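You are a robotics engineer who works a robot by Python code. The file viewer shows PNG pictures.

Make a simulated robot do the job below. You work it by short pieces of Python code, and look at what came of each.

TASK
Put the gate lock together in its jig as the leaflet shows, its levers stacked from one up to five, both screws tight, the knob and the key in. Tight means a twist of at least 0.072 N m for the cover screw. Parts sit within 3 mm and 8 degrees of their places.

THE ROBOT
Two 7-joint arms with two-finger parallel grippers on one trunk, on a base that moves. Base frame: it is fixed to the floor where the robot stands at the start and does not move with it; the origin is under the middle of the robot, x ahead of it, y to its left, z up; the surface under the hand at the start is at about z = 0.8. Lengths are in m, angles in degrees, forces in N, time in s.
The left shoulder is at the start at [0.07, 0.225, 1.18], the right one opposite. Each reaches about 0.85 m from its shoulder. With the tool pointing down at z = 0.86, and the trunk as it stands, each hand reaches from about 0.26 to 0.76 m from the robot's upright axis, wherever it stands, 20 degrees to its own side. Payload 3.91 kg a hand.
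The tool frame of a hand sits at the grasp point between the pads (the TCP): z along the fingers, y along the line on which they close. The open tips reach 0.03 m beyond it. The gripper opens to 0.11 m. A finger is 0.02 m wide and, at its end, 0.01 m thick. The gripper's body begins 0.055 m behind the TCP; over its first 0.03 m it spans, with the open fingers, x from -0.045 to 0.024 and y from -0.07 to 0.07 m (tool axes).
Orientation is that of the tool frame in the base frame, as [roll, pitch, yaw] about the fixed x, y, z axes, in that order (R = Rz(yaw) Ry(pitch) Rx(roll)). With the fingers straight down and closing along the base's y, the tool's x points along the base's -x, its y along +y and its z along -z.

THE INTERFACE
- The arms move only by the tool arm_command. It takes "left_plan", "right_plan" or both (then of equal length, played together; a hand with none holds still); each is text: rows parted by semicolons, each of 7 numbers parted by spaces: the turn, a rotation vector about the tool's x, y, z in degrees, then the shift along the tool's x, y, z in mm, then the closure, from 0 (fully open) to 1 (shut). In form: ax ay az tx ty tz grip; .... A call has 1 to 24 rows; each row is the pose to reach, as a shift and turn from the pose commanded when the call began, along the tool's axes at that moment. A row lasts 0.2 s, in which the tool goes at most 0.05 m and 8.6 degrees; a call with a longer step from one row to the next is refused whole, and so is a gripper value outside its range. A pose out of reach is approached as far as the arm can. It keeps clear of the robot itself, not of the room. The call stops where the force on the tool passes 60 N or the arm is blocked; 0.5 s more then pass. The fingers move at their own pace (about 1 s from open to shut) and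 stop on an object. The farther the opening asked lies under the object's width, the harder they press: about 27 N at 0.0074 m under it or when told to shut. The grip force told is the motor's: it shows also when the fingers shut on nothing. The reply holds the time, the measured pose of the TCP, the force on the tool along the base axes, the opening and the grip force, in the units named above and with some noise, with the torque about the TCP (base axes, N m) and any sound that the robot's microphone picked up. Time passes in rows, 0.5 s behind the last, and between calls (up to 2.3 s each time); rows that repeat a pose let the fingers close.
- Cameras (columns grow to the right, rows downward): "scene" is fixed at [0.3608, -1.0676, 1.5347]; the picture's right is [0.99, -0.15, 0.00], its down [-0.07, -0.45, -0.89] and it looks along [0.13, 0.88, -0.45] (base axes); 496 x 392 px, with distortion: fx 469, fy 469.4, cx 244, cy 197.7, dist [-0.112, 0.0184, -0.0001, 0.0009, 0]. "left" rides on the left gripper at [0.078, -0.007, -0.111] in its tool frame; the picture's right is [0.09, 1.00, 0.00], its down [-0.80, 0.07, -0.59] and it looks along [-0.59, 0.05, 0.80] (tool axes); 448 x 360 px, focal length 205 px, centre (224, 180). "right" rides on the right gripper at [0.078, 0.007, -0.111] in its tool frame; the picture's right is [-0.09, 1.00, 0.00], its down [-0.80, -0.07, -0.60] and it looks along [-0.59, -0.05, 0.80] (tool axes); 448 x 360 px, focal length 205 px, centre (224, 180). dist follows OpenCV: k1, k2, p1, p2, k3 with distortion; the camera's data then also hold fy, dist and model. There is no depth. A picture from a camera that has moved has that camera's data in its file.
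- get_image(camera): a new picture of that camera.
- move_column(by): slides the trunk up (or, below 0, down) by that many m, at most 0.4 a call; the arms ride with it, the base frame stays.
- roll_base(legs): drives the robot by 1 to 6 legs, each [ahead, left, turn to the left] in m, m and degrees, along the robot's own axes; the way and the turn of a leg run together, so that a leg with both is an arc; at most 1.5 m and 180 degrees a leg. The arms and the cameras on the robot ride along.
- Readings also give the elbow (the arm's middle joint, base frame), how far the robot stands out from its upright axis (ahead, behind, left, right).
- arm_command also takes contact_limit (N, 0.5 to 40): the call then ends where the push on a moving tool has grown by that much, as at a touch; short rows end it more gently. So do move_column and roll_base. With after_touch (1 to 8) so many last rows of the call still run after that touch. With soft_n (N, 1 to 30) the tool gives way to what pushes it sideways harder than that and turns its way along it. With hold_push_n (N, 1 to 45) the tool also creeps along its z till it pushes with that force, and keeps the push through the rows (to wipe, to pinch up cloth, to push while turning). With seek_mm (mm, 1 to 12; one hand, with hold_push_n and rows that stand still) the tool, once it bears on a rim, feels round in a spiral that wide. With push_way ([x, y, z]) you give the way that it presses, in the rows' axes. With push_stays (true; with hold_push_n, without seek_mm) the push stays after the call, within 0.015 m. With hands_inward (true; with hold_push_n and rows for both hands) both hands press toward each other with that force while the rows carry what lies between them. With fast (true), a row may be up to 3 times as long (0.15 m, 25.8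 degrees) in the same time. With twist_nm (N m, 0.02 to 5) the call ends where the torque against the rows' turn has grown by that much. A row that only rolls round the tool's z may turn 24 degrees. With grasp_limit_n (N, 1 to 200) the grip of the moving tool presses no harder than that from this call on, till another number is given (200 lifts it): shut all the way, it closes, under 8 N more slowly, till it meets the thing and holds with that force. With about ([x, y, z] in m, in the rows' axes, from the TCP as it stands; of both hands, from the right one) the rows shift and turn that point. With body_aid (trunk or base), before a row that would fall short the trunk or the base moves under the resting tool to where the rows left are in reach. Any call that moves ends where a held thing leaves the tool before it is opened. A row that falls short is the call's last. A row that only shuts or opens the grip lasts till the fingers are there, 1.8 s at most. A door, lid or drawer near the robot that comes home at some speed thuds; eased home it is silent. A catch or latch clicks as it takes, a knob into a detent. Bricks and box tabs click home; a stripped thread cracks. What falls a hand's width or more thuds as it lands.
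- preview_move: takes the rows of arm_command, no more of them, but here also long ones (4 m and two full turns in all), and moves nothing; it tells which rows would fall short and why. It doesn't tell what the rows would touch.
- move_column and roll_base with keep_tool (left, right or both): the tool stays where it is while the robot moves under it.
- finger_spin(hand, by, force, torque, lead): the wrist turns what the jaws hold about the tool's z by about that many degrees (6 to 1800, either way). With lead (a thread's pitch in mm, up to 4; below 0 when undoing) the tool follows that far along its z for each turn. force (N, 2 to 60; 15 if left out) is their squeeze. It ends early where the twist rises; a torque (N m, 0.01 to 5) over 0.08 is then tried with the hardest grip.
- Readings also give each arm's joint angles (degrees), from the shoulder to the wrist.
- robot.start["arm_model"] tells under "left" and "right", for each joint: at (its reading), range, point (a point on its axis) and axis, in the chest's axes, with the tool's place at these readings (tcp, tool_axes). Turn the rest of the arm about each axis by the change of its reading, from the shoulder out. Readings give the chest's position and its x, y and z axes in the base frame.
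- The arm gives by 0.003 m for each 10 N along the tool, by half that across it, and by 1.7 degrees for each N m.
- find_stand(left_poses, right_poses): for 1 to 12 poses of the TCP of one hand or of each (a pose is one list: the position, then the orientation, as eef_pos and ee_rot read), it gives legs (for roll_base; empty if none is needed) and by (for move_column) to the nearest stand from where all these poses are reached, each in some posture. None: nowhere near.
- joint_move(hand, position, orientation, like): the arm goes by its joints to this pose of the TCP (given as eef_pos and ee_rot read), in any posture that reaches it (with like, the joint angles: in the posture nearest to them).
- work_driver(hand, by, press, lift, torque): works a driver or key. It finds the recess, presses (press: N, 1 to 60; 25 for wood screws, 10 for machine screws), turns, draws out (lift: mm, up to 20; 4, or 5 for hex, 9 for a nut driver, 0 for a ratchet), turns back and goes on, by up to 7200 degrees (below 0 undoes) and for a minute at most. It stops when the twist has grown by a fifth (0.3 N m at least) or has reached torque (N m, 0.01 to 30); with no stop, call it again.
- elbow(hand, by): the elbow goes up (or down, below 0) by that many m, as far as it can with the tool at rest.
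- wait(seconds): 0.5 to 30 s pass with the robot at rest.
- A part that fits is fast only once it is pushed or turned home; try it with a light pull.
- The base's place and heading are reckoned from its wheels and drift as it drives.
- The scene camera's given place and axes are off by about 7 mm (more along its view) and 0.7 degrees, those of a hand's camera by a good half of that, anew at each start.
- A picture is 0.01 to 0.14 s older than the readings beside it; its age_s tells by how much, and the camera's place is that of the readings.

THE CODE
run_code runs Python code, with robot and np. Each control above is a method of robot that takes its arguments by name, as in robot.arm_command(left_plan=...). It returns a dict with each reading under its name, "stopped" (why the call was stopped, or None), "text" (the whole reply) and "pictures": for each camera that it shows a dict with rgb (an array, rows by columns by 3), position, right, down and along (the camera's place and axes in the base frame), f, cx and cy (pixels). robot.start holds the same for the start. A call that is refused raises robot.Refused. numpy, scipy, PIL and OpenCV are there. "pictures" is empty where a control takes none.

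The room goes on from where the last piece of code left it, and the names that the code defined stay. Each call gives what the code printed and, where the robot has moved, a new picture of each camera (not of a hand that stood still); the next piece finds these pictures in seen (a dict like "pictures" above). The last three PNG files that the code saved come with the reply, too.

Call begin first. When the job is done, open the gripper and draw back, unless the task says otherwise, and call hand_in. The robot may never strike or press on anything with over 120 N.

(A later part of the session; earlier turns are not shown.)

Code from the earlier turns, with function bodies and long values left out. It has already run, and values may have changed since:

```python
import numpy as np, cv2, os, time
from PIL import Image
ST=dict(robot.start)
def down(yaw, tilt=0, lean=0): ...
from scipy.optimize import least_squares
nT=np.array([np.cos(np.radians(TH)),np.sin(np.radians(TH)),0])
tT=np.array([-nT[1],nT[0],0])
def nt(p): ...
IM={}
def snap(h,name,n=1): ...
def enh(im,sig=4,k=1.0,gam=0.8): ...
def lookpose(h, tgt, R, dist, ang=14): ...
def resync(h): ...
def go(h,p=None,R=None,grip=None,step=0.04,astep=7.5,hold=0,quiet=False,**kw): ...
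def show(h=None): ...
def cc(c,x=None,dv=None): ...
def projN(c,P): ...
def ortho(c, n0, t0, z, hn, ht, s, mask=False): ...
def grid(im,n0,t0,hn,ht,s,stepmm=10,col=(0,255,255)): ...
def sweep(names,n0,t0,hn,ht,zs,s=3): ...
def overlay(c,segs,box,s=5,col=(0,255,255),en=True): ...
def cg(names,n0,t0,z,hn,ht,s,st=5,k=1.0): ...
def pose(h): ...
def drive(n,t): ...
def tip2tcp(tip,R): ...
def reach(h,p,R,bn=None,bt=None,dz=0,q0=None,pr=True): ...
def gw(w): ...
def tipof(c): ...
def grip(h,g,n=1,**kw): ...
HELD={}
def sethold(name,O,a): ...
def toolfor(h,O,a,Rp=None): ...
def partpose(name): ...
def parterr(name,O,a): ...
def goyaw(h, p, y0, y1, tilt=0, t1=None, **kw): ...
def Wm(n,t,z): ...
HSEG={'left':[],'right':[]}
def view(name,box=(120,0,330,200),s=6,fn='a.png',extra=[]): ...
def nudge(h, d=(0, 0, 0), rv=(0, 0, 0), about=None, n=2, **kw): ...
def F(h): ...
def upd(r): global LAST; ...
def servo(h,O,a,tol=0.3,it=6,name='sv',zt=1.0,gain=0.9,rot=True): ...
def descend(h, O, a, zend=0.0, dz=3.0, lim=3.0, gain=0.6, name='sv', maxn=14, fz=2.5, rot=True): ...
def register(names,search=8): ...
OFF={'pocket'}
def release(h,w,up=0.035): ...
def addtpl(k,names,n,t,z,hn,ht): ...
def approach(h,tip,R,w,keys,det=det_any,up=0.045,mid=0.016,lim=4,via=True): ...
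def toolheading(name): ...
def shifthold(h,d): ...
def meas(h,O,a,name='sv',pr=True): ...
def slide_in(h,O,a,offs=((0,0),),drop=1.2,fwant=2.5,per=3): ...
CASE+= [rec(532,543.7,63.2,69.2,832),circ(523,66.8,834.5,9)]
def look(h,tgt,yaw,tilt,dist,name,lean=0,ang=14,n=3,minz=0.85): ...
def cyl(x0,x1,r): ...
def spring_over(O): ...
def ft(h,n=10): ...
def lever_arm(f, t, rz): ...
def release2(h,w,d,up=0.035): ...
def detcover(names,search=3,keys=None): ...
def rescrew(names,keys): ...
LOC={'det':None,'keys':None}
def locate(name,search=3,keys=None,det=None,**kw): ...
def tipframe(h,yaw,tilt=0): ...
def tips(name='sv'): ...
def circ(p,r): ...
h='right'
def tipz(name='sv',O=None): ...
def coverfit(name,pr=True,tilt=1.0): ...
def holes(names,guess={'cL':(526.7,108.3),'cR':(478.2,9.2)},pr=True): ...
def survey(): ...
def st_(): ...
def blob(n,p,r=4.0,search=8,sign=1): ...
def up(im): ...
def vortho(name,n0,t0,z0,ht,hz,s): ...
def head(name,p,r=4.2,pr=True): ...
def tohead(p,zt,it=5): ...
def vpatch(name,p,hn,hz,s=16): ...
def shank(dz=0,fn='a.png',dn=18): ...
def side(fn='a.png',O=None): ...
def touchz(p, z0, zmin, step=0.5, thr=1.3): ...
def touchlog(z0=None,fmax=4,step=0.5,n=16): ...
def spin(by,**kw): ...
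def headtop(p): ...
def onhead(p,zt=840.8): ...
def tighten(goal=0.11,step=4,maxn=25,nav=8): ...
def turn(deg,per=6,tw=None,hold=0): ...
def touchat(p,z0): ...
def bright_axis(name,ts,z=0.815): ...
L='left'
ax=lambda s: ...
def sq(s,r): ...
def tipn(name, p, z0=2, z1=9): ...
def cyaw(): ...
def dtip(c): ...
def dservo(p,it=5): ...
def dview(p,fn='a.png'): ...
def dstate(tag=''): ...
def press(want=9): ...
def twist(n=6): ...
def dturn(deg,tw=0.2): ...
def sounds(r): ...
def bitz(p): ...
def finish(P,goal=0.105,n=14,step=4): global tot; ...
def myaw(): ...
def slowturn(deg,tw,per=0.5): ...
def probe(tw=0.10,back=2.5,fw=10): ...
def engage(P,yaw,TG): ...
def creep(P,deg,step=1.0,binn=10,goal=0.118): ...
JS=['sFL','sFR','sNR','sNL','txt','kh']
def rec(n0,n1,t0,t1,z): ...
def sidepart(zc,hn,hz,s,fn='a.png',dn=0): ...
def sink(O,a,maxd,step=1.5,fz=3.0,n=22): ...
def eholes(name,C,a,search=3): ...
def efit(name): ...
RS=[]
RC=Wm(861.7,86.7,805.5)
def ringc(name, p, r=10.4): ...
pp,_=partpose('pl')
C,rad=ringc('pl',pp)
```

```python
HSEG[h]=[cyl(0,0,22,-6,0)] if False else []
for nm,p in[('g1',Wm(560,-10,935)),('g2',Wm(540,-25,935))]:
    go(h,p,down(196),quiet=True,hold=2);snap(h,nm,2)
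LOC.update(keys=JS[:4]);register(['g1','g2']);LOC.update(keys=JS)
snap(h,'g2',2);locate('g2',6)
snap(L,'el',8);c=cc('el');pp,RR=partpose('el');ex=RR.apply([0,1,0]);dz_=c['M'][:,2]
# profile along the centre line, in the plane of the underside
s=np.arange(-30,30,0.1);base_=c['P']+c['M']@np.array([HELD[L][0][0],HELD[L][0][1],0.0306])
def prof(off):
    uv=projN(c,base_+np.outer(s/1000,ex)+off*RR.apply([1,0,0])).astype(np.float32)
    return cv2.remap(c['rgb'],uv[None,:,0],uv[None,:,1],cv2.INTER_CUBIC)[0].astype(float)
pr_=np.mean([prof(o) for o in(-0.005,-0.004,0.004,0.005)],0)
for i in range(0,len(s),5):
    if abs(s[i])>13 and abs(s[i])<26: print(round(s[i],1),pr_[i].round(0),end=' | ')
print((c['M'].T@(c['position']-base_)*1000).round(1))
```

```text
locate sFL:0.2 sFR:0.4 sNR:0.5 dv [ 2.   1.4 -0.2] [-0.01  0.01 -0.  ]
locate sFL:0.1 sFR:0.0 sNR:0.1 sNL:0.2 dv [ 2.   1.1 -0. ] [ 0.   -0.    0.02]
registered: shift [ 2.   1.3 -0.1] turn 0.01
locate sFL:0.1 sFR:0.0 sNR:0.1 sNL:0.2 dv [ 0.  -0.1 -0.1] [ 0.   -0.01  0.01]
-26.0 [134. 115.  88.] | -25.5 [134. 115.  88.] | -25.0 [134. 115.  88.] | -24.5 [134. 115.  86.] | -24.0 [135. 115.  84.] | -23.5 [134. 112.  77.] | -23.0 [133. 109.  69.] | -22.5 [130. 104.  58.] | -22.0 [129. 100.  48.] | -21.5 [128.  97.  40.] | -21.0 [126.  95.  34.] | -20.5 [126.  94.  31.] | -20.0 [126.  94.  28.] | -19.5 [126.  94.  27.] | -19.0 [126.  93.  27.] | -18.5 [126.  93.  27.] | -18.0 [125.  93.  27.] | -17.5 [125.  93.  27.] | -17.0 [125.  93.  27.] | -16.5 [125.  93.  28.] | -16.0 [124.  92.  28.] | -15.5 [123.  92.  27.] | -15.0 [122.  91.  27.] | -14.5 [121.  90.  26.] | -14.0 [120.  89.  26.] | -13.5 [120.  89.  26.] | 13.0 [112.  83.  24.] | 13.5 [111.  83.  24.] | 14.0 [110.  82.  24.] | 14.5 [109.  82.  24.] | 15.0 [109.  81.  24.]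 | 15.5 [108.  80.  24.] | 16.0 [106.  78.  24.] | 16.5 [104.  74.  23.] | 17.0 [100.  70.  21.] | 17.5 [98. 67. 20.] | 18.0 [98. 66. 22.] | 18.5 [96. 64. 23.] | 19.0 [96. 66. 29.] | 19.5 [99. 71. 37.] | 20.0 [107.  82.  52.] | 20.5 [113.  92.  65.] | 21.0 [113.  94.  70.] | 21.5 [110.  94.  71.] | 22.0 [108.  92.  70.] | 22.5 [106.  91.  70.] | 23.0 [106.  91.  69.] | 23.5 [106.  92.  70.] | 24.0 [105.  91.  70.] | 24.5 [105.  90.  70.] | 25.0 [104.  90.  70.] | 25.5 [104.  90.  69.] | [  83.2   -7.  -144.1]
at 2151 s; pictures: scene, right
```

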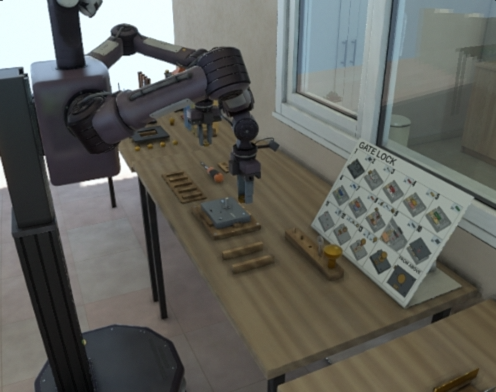

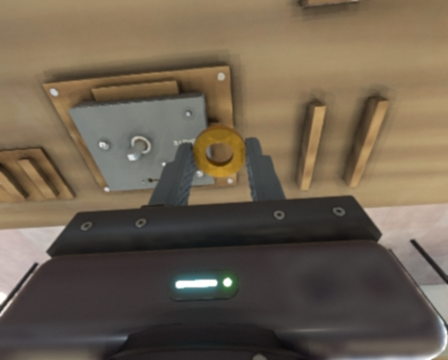

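```python
pt,Rt=HELD[L];pt=pt+Rt.apply([0,0.0007,0]);pt[2]=0.0306;HELD[L]=(pt,Rt)
HSEG[L]=[np.array([[-11,-19,z],[11,-19,z],[11,19,z],[-11,19,z],[-11,-19,z]],float) for z in(0,6.3)]
OE=Wm(471.8,69.05,838.7)
go(h,Wm(540,-130,930),down(196),quiet=True)
p,Rr=toolfor(L,OE+[0,0,0.05],0);go(L,Wm(472,200,925),Rr,quiet=True);go(L,p,Rr,quiet=True)
p,Rr=toolfor(L,OE+[0,0,0.016],0);go(L,p,Rr,hold=2,step=0.01)
Rv=down(125,45);pv=lookpose(h,OE+[0,0,0.004],Rv,0.22,24);print(nt(pv));b=reach(h,pv,Rv,q0=[95,60,-110,105,-72,0])
snap(L,'sv',3);locate('sv',5);print(parterr('sv',OE,0))
CASE0=CASE
CASE=[rec(459,567.2,-7.8,130.2,838.7),circ(Wm(471.8,73.3,838.7),3.3),circ(Wm(471.8,82,838.7),1.3),circ(Wm(471.8,56.1,838.7),1.3),circ(Wm(522.3,67.3,841.3),10.5)]
view('sv',(170,90,290,200),9);
```

```text
left nt [0.4721 0.0704 0.8867] yaw 286.4 z [-0.005 -0.002 -1.   ] F [-0.3  0.1 -0.5] T [0.02, 0.04, 0.0] w 0.0198 gf 16.4 q [ 101    4 -113   98  -66    8   95] | stop None
[0.5018 0.0035 0.8982]
   right err 0 margin 27 [ 76.  53. -93. 100. -57.  29.  30.]
locate sFL:0.2 sNL:0.2 dv [ 2.  -1.1  0.4] [ 0.01 -0.01 -0.14]
(array([-0.0023,  0.0003, -0.0178]), array([0.0472, 0.0344, 0.0992]))
at 2157 s; pictures: scene, right, left, a.png
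```

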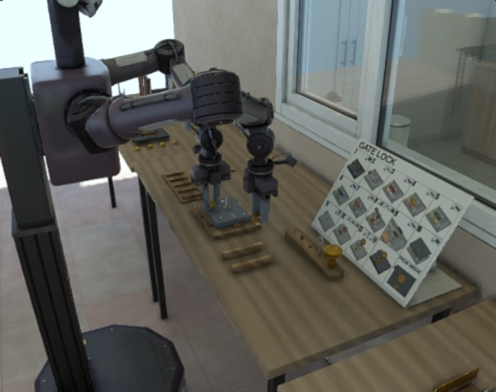

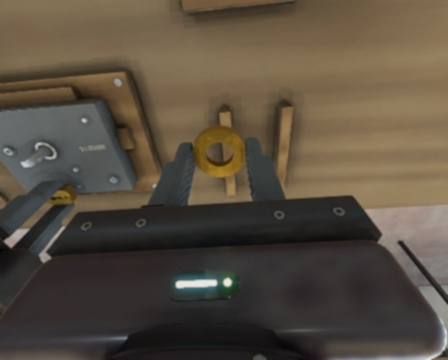

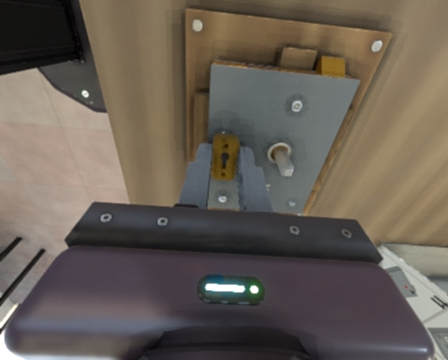

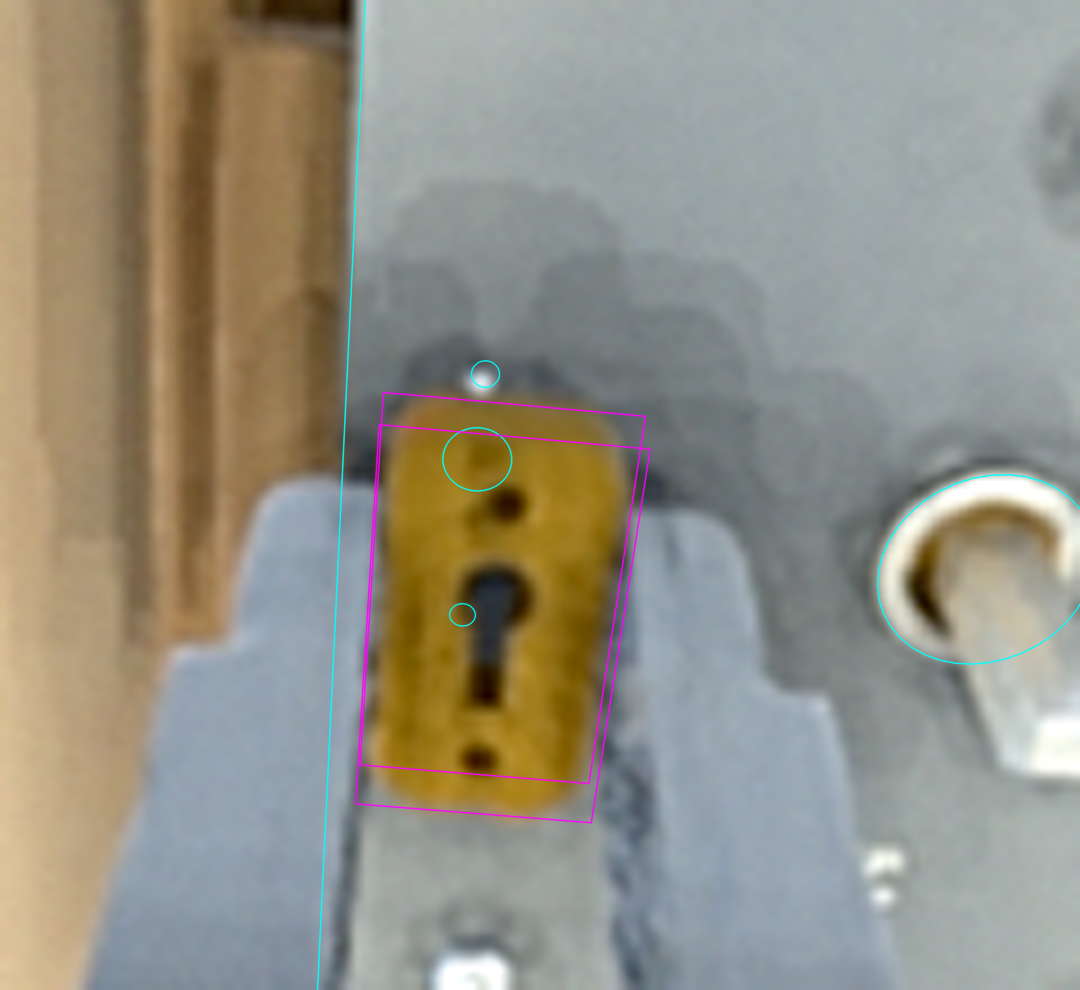

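```python
OE=Wm(471.65,69.05,838.7)
en=servo(L,OE+[0,0,0.007],0,tol=0.3,it=5,gain=0.7)
en=descend(L,OE,0,zend=-1.0,dz=0.9,lim=2.5,gain=0.5,fz=1.3,rot=False,maxn=14)
view('sv',(170,90,290,200),9);
```

```text
locate sFL:0.2 sNL:0.2 dv [ 1.9 -1.1  0.4] [ 0.01 -0.01 -0.14]
 err [ -2.3    0.89 -10.82] rot [0.05 0.03 0.1 ] F [-0.1 -0.  -0.2]
 err [-0.65  1.47 -0.33] rot [0.06 0.04 0.14] F [ 1.   0.2 -0.5]
 err [-0.56  0.99 -0.25] rot [0.04 0.01 0.1 ] F [-0.2 -0.4  0. ]
 err [-0.67  0.64 -0.22] rot [0.04 0.01 0.12] F [ 0.8  0.6 -0.4]
 err [ 0.83 -0.11  0.07] rot [-0.24 -0.02 -0.21] F [-0.8  0.8 -0.5]
 left 6.9 err [ 0.83 -0.11] rot [-0.24 -0.02 -0.21] F [-0.8  0.8 -0.5] T [ 0.01 -0.    0.02] 
 left 5.9 err [ 0.26 -0.02] rot [-0.25 -0.06 -0.25] F [ 0.1  0.2 -0.6] T [-0.02 -0.02  0.03] 
 left 6.0 err [0.25 0.01] rot [-0.25 -0.05 -0.26] F [ 0.3  0.  -0.8] T [-0.02 -0.   -0.01] 
 left 4.9 err [-0.56  0.62] rot [-0.27 -0.07 -0.27] F [ 0.3 -0.2 -0.3] T [-0.01  0.02  0.01] 
 left 3.6 err [0.49 0.31] rot [-0.27 -0.07 -0.21] F [ 0.  -0.1 -0.5] T [0.01 0.01 0.06] 
 left 2.8 err [-0.06 -0.41] rot [-0.26 -0.06 -0.25] F [ 0.2  0.4 -0.3] T [-0.    0.02  0.02] 
 left 2.8 err [ 0.01 -0.32] rot [-0.25 -0.06 -0.24] F [-0.   0.1 -0.8] T [ 0.01 -0.01  0.  ] 
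 left 1.1 err [0.1 0.1] rot [-0.25 -0.04 -0.17] F [-0.1 -0.2 -0.5] T [-0.    0.02 -0.01] 
 left 0.1 err [-0.25  0.2 ] rot [-0.2  -0.03 -0.2 ] F [-0.3 -1.7  0.3] T [-0.06 -0.02 -0.01] 
 left -0.3 err [-0.11  0.17] rot [-0.09  0.03 -0.23] F [ 0.6 -3.   1. ] T [-0.11 -0.01  0.02] 
 left -0.4 err [0.09 0.57] rot [-0.17  0.07 -0.23] F [-0.9 -0.6  0.1] T [-0.05 -0.11 -0.04] stopped in row 2 (left hand): the force on the tool changed by as much as was asked; the commanded pose now lies on the row's line, as far along as the tool got
at 2167 s; pictures: scene, left, a.png
```

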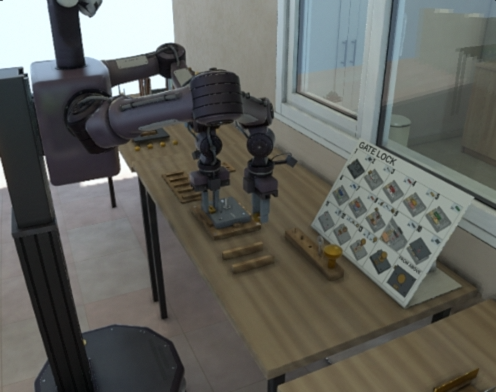

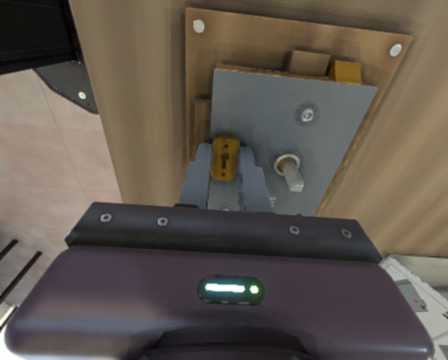

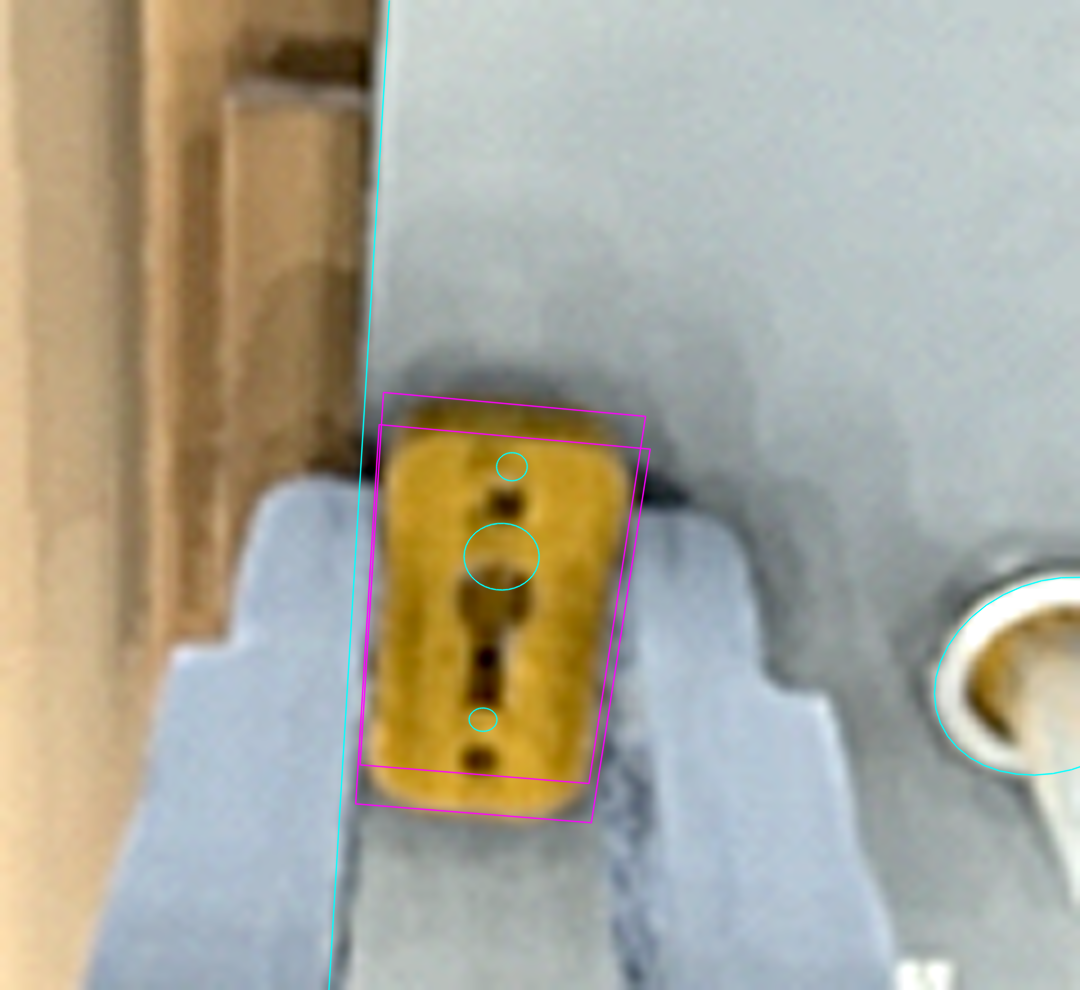

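```python
for i in range(5):
    f=F(L);nudge(L,Wm(np.clip(f[0]*0.15,-.4,.4),np.clip(f[1]*0.15,-.4,.4),-0.6),n=4);en=meas(L,OE,0)
    if F(L)[2]>4: break
nudge(L,Wm(0,0,0.8),n=3);en=meas(L,OE,0)
release(L,0.031,0.05);HELD.pop(L,None)
snap(L,'e1',4);locate('e1',5,JS[:4]);print((lambda r:((nt(r[0])*1000).round(2),r[1],r[2]))(eholes('e1',OE+[0,0,0.0063],0)))
go(L,Wm(472,200,930),down(286),quiet=True)
go(L,Wm(522,250,905),down(286,50),quiet=True,grip=0)
go(L,Wm(522,195,888),down(286,52),step=0.02,contact_limit=5,hold=1,quiet=True)
snap(L,'l1',5);locate('l1',5,JS[:4]);uv=vpatch('l1',Wm(500,88,848),50,22,12)
Image.fromarray(enh(cv2.remap(IM['l1']['rgb'],uv[...,0],uv[...,1],cv2.INTER_CUBIC),9,0.7)).save('a.png')
```

```text
left -0.4 err [0.1  0.57] rot [-0.2  0.1 -0.2] F [-1.4 -1.1  0.2] T [-0.02 -0.06  0.  ] 
 left -0.4 err [0.08 0.55] rot [-0.1  0.1 -0.2] F [ 0.7 -2.6  2.3] T [ 0.01 -0.01 -0.01] 
 left -0.4 err [0.1  0.56] rot [-0.2  0.1 -0.2] F [-0.3 -0.1  5.2] T [ 0.01 -0.05  0.  ] 
 left -0.3 err [0.09 0.54] rot [-0.1  0.1 -0.2] F [ 1.1 -0.7  2.4] T [-0.01 -0.03  0.01] 
left nt [0.4687 0.0711 0.8678] yaw 286.7 z [-0.004  0.002 -1.   ] F [ 0.1 -0.2  2.1] T [0.02, -0.01, 0.0] w 0.0307 gf 0.1 q [  99    3 -115   97  -65    6   95] | stop None
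locate sFL:0.3 sNL:0.3 dv [ 0.8 -1.6 -0.8] [-0.02  0.01 -0.12]
(array([471.35,  68.31, 845.  ]), np.float64(0.3731884440456952), np.float64(25.44928396377076))
no marks
at 2180 s; pictures: scene, left, a.png
```

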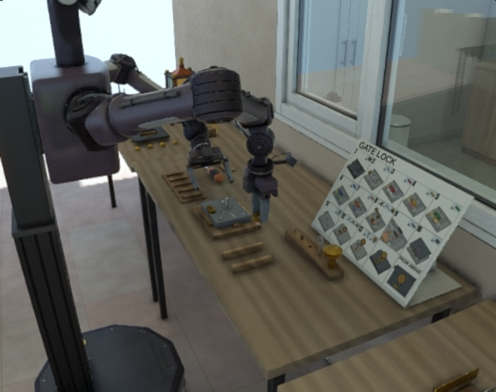

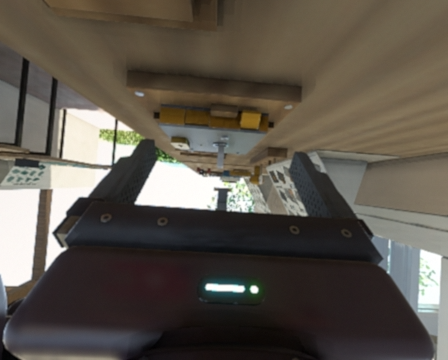

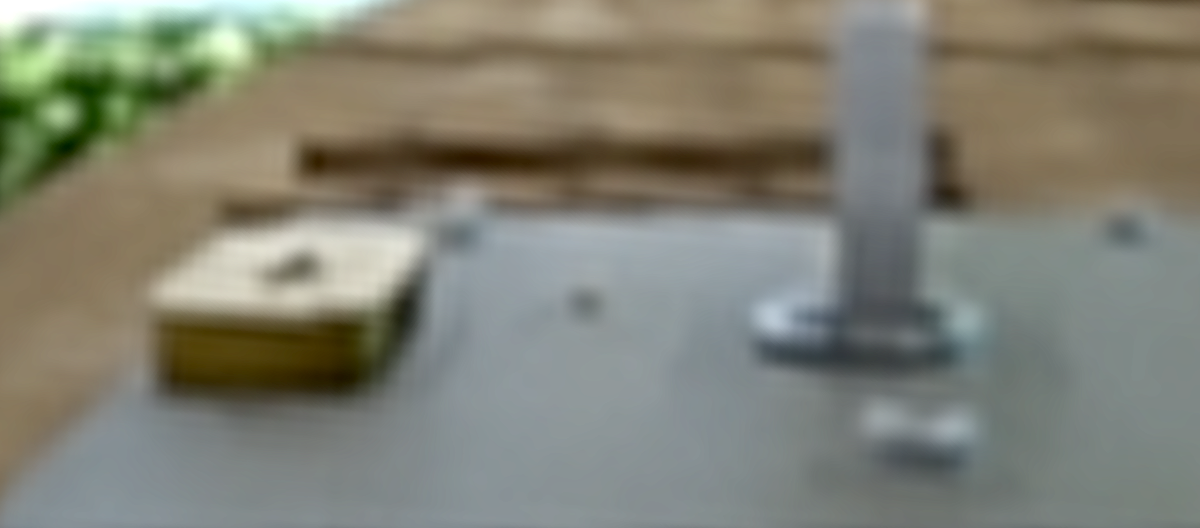

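```python
OFF.add('kh');OR_=Wm(522.3,67.3,844.3)
an2=np.linspace(0,2*np.pi,30)
HSEG[h]=[np.c_[r_*np.cos(an2),r_*np.sin(an2),0*an2+z_] for r_,z_ in((21.5,0),(21.5,-5.6),(10.6,0))]
p,Rr=toolfor(h,OR_+[0,0,0.055],180);go(h,p,Rr,quiet=True,step=0.03)
en=servo(h,OR_+[0,0,0.042],180,tol=0.6,it=3,gain=0.7)
pp,_=partpose('sv');C,rad=ringc('sv',pp);print('in hand',(nt(C-pp)*1000).round(2),rad)
nudge(h,Wm(0,0,-30),n=2,step=0.005,contact_limit=3)
en=servo(h,OR_+[0,0,0.007],180,tol=0.3,it=5,gain=0.7)
a=sidepart(-3,26,14,18)
Image.fromarray(a).save('a.png');view('sv',(165,100,275,200),9,'b.png');
```

```text
locate sFL:0.1 sFR:0.2 sNR:0.1 txt:0.2 dv [ 1.5 -1.5 -0. ] [-0.   -0.    0.02]
 err [  2.92   0.47 -13.41] rot [-0.03  0.03 -0.15] F [-0.1 -0.1 -0.8]
 err [-0.13 -0.65 -0.29] rot [-0.04  0.13 -0.19] F [-0.2  0.8 -0.6]
 err [ 0.14 -0.31 -0.15] rot [-0.03  0.07  0.33] F [-0.4  0.5 -0.8]
in hand [-0.01  0.04  0.  ] 10.805722498717385
locate sFL:0.2 sFR:0.2 dv [ 0.3 -1.7  0.9] [-0.   -0.01  0.04]
 err [-1.59  0.68 -5.2 ] rot [0.02 0.06 0.25] F [ 0.6  0.  -1. ]
 err [-0.51  0.22 -1.03] rot [-0.03  0.04  0.29] F [-0.3  0.4 -0.1]
 err [-0.18 -0.62  0.6 ] rot [-0.05 -0.49 -0.29] F [-0.4  0.   0.2]
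 err [-0.45 -0.26  0.6 ] rot [ 0.13  0.07 -0.28] F [-0.   0.6 -0.7]
 err [ 0.53 -0.05 -0.13] rot [0.09 0.08 0.26] F [-0.1  0.  -1.4]
locate sFL:0.2 sNL:0.2 dv [-0.2 -3.5 -0.8] [-0. -0.  0.]
locate sFL:0.1 sFR:0.1 dv [-0.4 -0.8  0.8] [ 0.   -0.01  0.06]
tip [522.4  67.6 848.2] axis [-0.0003 -0.0014 -1.    ]
at 2188 s; pictures: scene, right, a.png, b.png
```

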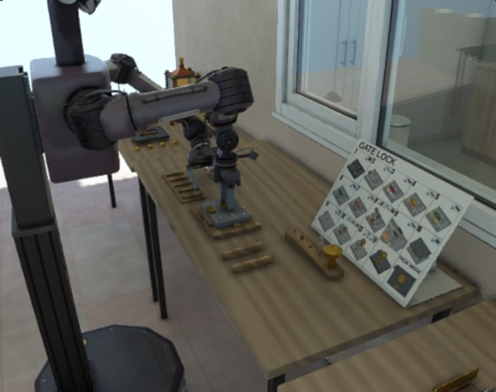

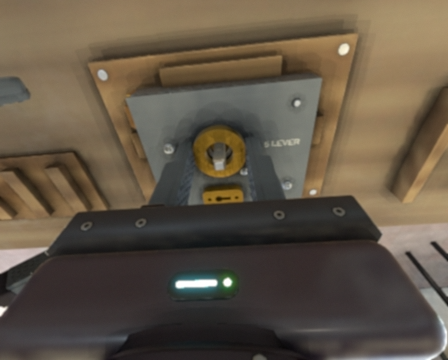

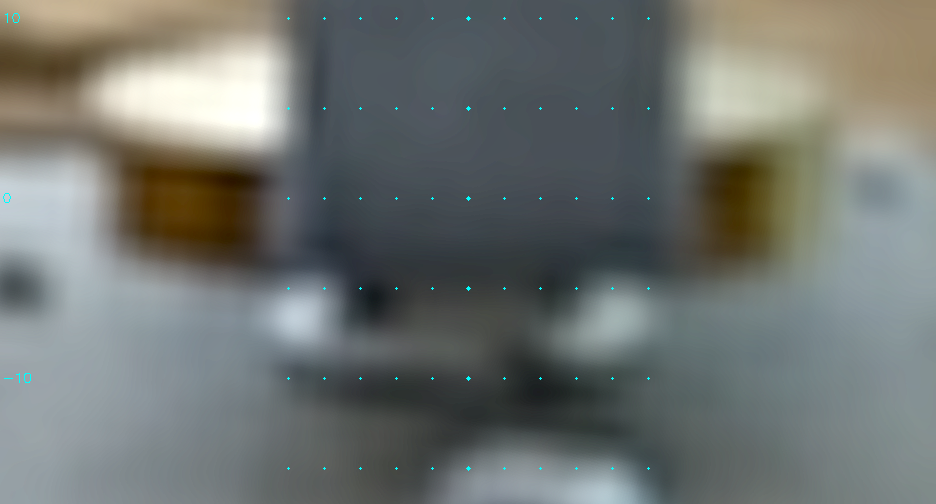

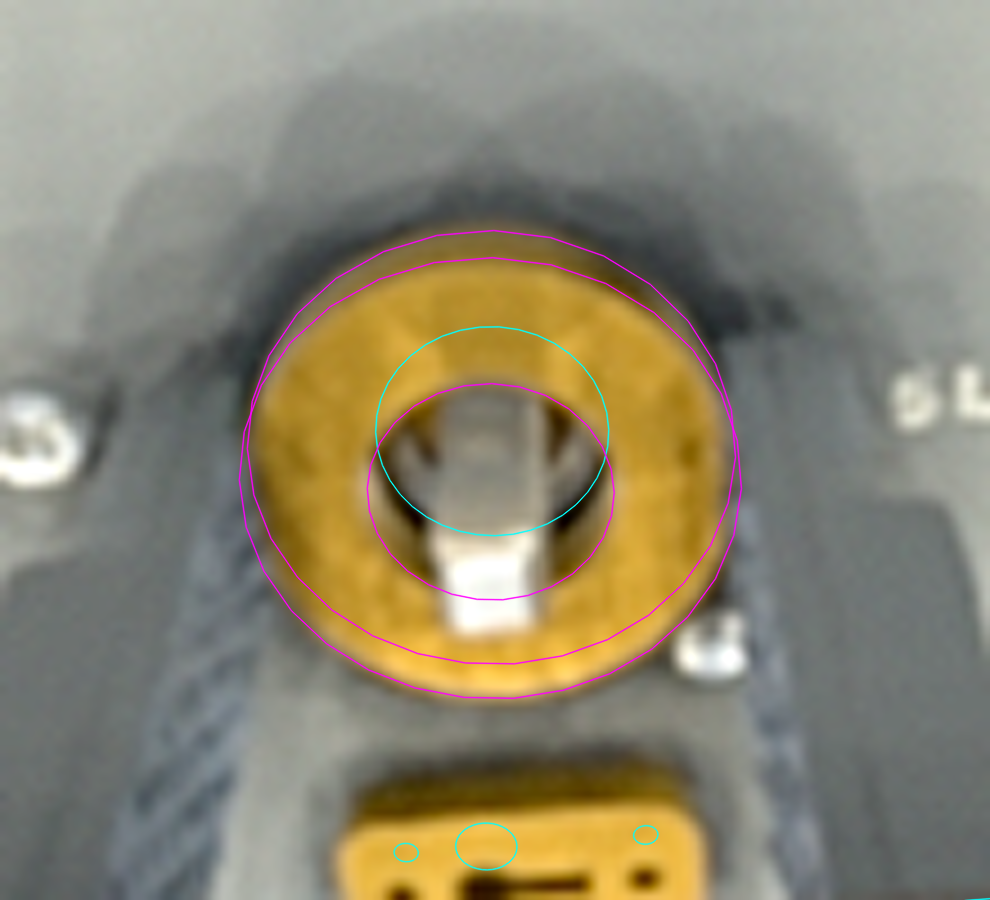

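```python
OR_=Wm(521.95,67.3,844.3)
en=descend(h,OR_,180,zend=-1.5,dz=0.9,lim=2.5,gain=0.5,fz=1.3,rot=False,maxn=14)
a=sidepart(-3,26,14,18)
Image.fromarray(a).save('a.png')
```

```text
left 7.1 err [ 0.18 -0.05] rot [0.09 0.08 0.26] F [-0.1  0.  -1.4] T [-0.01 -0.02  0.01] 
 left 5.3 err [-0.03 -0.38] rot [ 0.12 -0.01  0.26] F [ 0.4  0.2 -0.9] T [-0.02 -0.01  0.  ] 
 left 4.5 err [-0.83  0.84] rot [ 0.12 -0.02  0.25] F [-0.  -0.4 -0.6] T [0.02 0.   0.  ] 
 left 4.3 err [-0.09  0.91] rot [ 0.12 -0.03  0.24] F [-0.3  0.2 -0.7] T [ 0.    0.   -0.01] 
 left 3.9 err [-0.03  0.02] rot [0.12 0.03 0.24] F [-0.1  0.3 -0.4] T [ 0.05 -0.01  0.  ] 
 left 2.9 err [0.4  0.07] rot [ 0.12 -0.04  0.25] F [ 0.2 -0.  -0.6] T [-0.01  0.01  0.  ] 
 left 1.6 err [0.79 0.14] rot [ 0.11 -0.05  0.24] F [-0.4 -0.5 -0.8] T [0.02 0.02 0.04] 
 left 0.6 err [0.14 0.35] rot [ 0.11 -0.22  0.2 ] F [-0.4  0.2 -0.7] T [0.02 0.02 0.02] 
 left 0.4 err [-0.07 -0.16] rot [ 0.14 -0.06  0.26] F [-0.2 -0.2 -0.8] T [ 0.04 -0.    0.01] 
 left -0.2 err [ 0.43 -0.07] rot [ 0.01 -0.19  0.19] F [-1.6  0.6  0.4] T [ 0.04 -0.   -0.01] stopped in row 3 (right hand): the force on the tool changed by as much as was asked; the commanded pose now lies on the row's line, as far along as the tool got
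locate sFL:0.2 sNL:0.2 dv [-0.1 -3.1 -0.7] [-0. -0.  0.]
locate sFL:0.1 sFR:0.1 dv [ 0.1 -1.5 -0.5] [-0.    0.    0.03]
tip [522.1  67.6 840.9] axis [-0.0044  0.0011 -1.    ]
at 2196 s; pictures: scene, right, a.png
```

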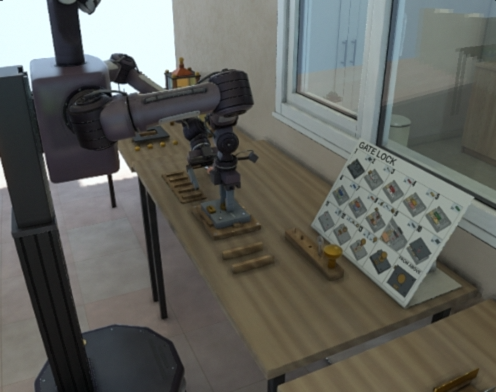

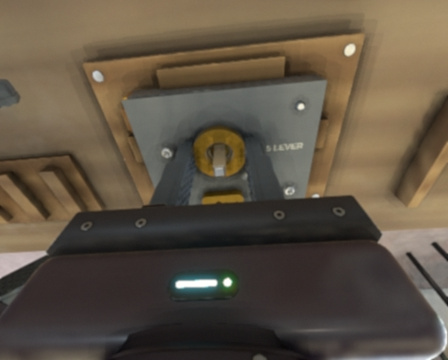

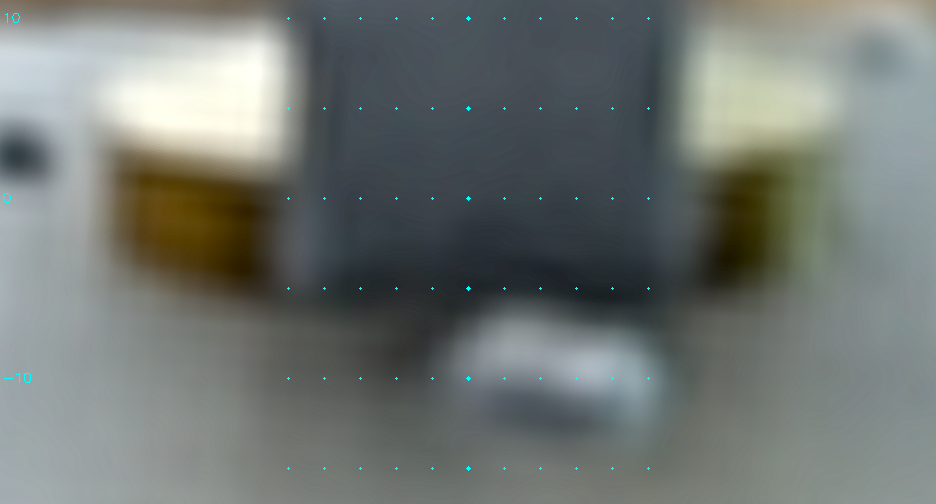

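```python
for i in range(5):
    f=F(h);nudge(h,Wm(np.clip(f[0]*0.15,-.4,.4),np.clip(f[1]*0.15,-.4,.4),-0.6),n=4);en=meas(h,OR_,180)
    if F(h)[2]>3.5: break
nudge(h,Wm(0,0,0.8),n=3)
release(h,0.048,0.05);HELD.pop(h,None)
snap(L,'l1',5);locate('l1',5,JS[:4]);uv=vpatch('l1',Wm(505,67,850),50,24,12)
Image.fromarray(enh(cv2.remap(IM['l1']['rgb'],uv[...,0],uv[...,1],cv2.INTER_CUBIC),9,0.7)).save('a.png')
go(L,Wm(530,300,915),down(286,40),quiet=True)
go(h,None,None,grip=0.1,hold=2,quiet=True)
NB=[]
for nm,tg,yaw,tilt,d in [('v1',Wm(523,67,845),196,-13.5,0.21),('v2',Wm(472,70,845),196,-13.5,0.205),('v4',Wm(490,65,845),150,5,0.195),('v5',Wm(490,65,845),235,5,0.195)]:
    look(h,tg,yaw,tilt,d,nm,minz=0.876);locate(nm,5,JS);NB.append(nm)
print('rose',sweep(NB,0.535,0.0673,10,18,np.arange(0.84,0.85,0.0005)),'esc',sweep(NB,0.4715,0.069,8,17,np.arange(0.84,0.85,0.0005)))
Image.fromarray(cg(NB,0.503,0.068,0.8448,48,32,12,5)).save('b.png')
Image.fromarray(np.hstack([cg(['v1'],0.523,0.067,0.8705,10,10,28,2),cg(['v2'],0.472,0.069,0.8448,10,14,28,2)])).save('c.png')
```

```text
left -0.2 err [ 0.42 -0.06] rot [ 0.  -0.2  0.2] F [-3.9  1.5  0.2] T [ 0.08 -0.   -0.04] 
 left -0.2 err [ 0.42 -0.06] rot [ 0.  -0.2  0.2] F [-2.2  1.3 -0. ] T [0.05 0.03 0.  ] 
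 left -0.2 err [ 0.42 -0.07] rot [ 0.  -0.2  0.2] F [-2.  -1.7  4.8] T [0.03 0.04 0.04] 
right nt [0.5238 0.0703 0.8708] yaw 195.7 z [-0.005  0.    -1.   ] F [-0.3  0.4  0.1] T [-0.03, 0.02, 0.01] w 0.0483 gf 0.0 q [ 100   14 -119   96  -62    7   -9] | stop None
locate sFL:0.3 sNL:0.3 dv [-0.5 -3.8 -1. ] [ 0.   -0.01 -0.01]
locate sFL:0.2 sFR:0.1 txt:0.2 dv [ 0.1 -1.4 -0.2] [-0.01 -0.01 -0.06]
locate sNR:0.2 sNL:0.2 txt:0.2 dv [ 1.5 -0.9 -0.5] [-0.01 -0.   -0.02]
locate sFL:0.2 sNR:0.1 sNL:0.1 dv [ 1.1 -1.2  0.1] [-0.    0.   -0.08]
locate sFR:0.1 sNR:0.1 sNL:0.1 txt:0.1 dv [ 0.4 -1.3 -0.2] [-0.   -0.    0.06]
rose (np.float64(0.845), np.float32(0.74)) esc (np.float64(0.8465), np.float32(0.97))
at 2212 s; pictures: scene, right, left, a.png, b.png, c.png
```

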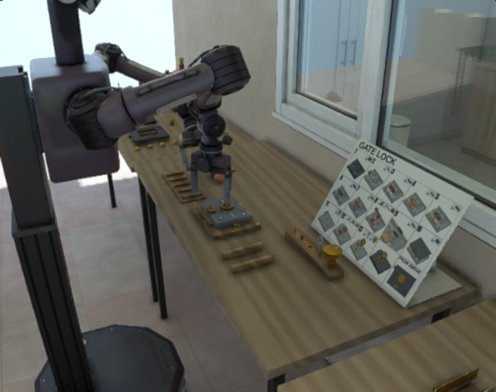

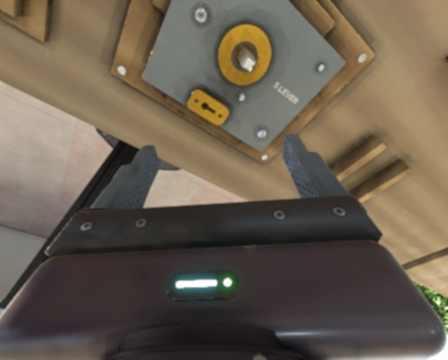

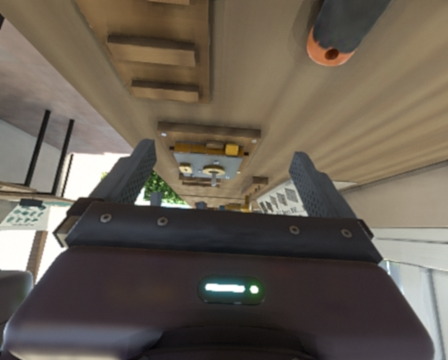

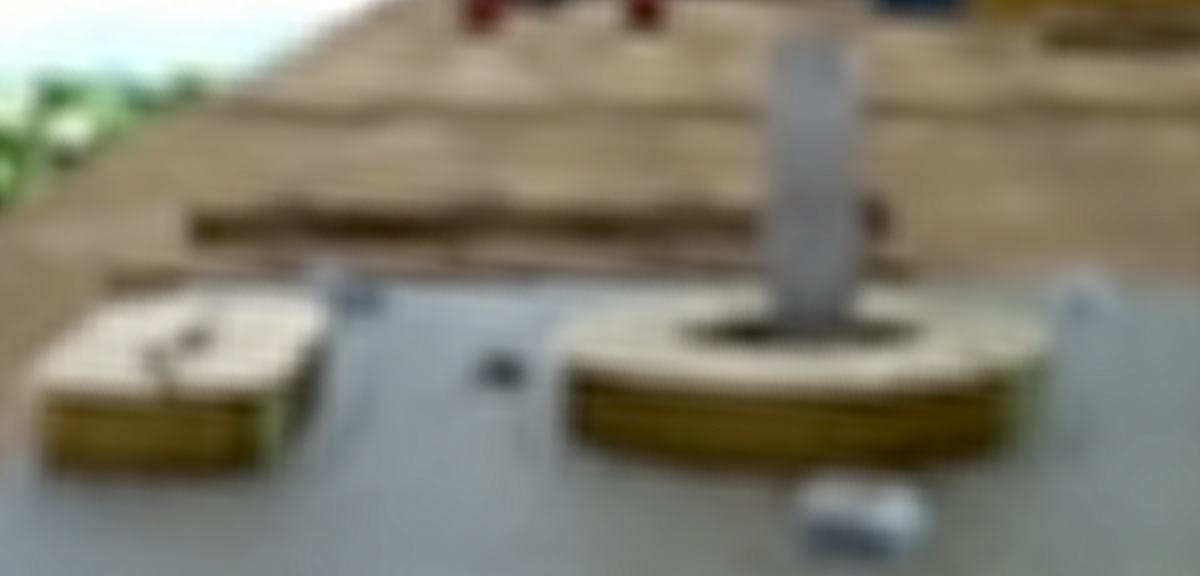

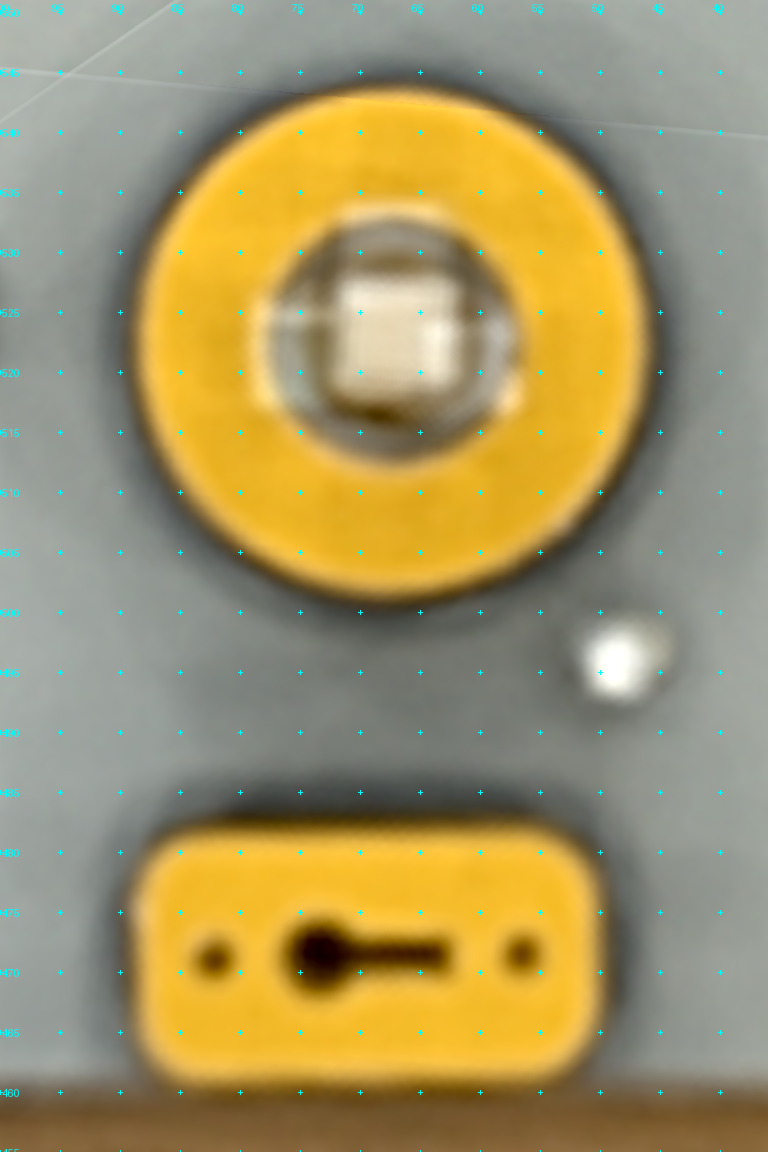

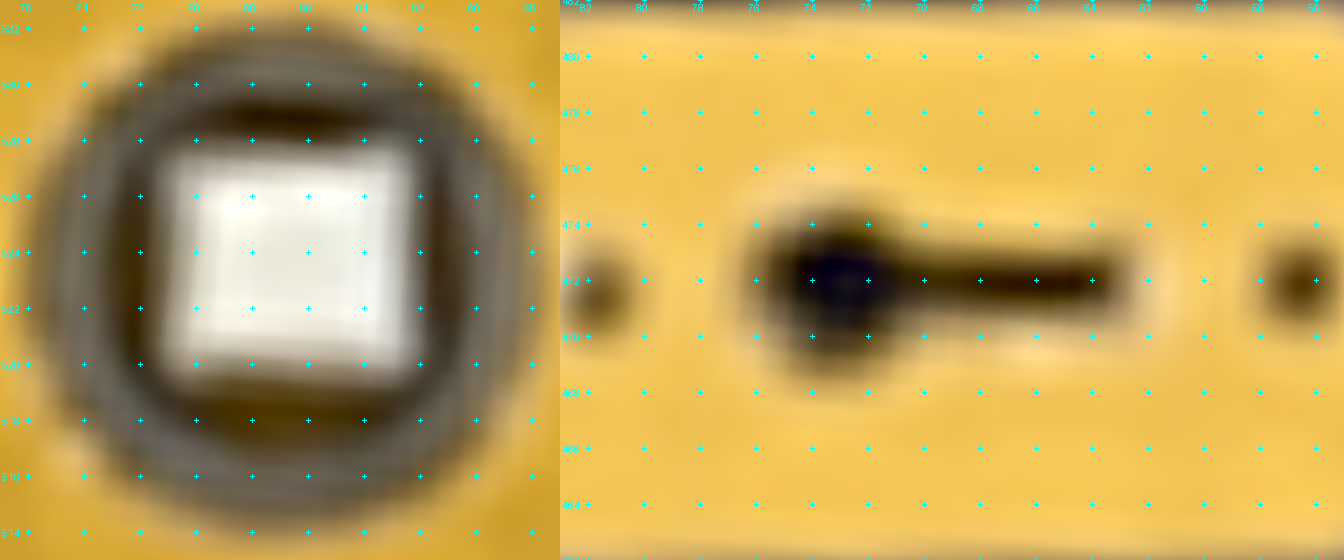

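```python
addtpl('esc',NB,471.5,69.3,845.3,12.5,21);OFF.discard('esc')
go(h,Wm(580,-60,950),down(196),quiet=True)
goyaw(h,Wm(640,-230,950),196,106,0)
Rk=down(106);KY=Wm(653,-258.3,868.5)
go(h,tip2tcp(KY+[0,0,0.04],Rk),Rk,grip=gw(0.022),hold=2);snap(h,'p0',4)
def nview(name,p,hn,hz,s):
    uv=vpatch(name,p,hn,hz,s);a=enh(cv2.remap(IM[name]['rgb'],uv[...,0],uv[...,1],cv2.INTER_CUBIC),0.7*s,0.7).copy()
    for n_ in range(-10,11,2):
        for z_ in range(-60,61,10): cv2.circle(a,(int((hn+n_)*s),int((hz-z_)*s)),2 if n_==0 else 1,(0,255,255),-1)
    return a
print((nt(tipof('p0'))*1000).round(1))
Image.fromarray(np.hstack([overlay('p0',[[KY+[0,0,0.0125],KY-[0,0,0.046]]],(185,95,255,175),11),nview('p0',Wm(653,-258.3,850),12,40,11)])).save('a.png')
```

```text
right nt [ 0.6525 -0.2573  0.9407] yaw 106.2 z [-0.     0.003 -1.   ] F [-0.2 -0.7  0. ] T [0.02, 0.01, 0.0] w 0.0873 gf 0.0 q [ 105   42 -121   66  -74   18   23] | stop None
[ 651.7 -256.8  911.7]
at 2219 s; pictures: scene, right, a.png
```

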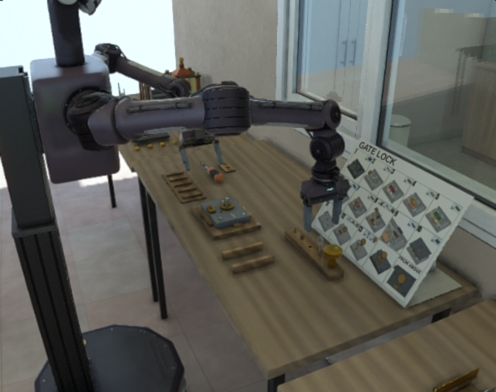

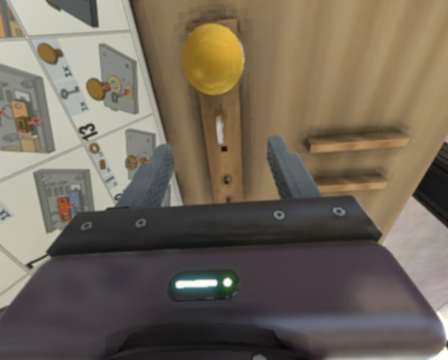

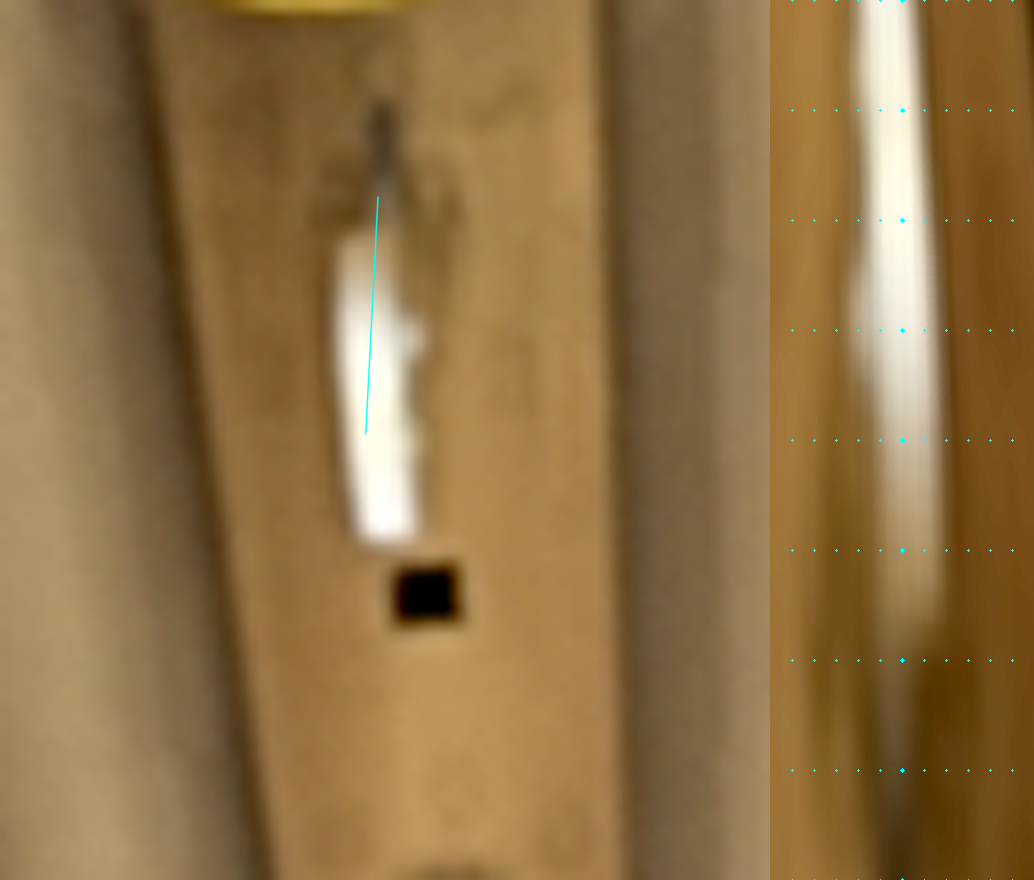

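```python
grip(h,gw(0.022),3)
assert ST['right_grip_width']<0.025
nudge(h,Wm(1.0,-1.3,-25),n=2,step=0.008);snap(h,'p1',3);tp=tipof('p1');print((nt(tp)*1000).round(1))
nudge(h,Wm(652.7,-258.3,858)-tp,n=3,step=0.007,contact_limit=4);snap(h,'p1',3);print((nt(tipof('p1'))*1000).round(1),F(h))
im=overlay('p1',[],(190,105,250,195),8)
Image.fromarray(im).save('a.png')
```

```text
right nt [ 0.6523 -0.257   0.9406] yaw 106.1 z [-0.     0.003 -1.   ] F [ 0.3 -0.6  0.2] T [-0.01, 0.0, -0.01] w 0.0218 gf 0.0 q [ 106   42 -124   67  -73   20   24] | stop None
[ 652.7 -258.6  884.3]
[ 652.  -257.8  858.3] [ 0.6  0.2 -0.1]
at 2224 s; pictures: scene, right, a.png
```

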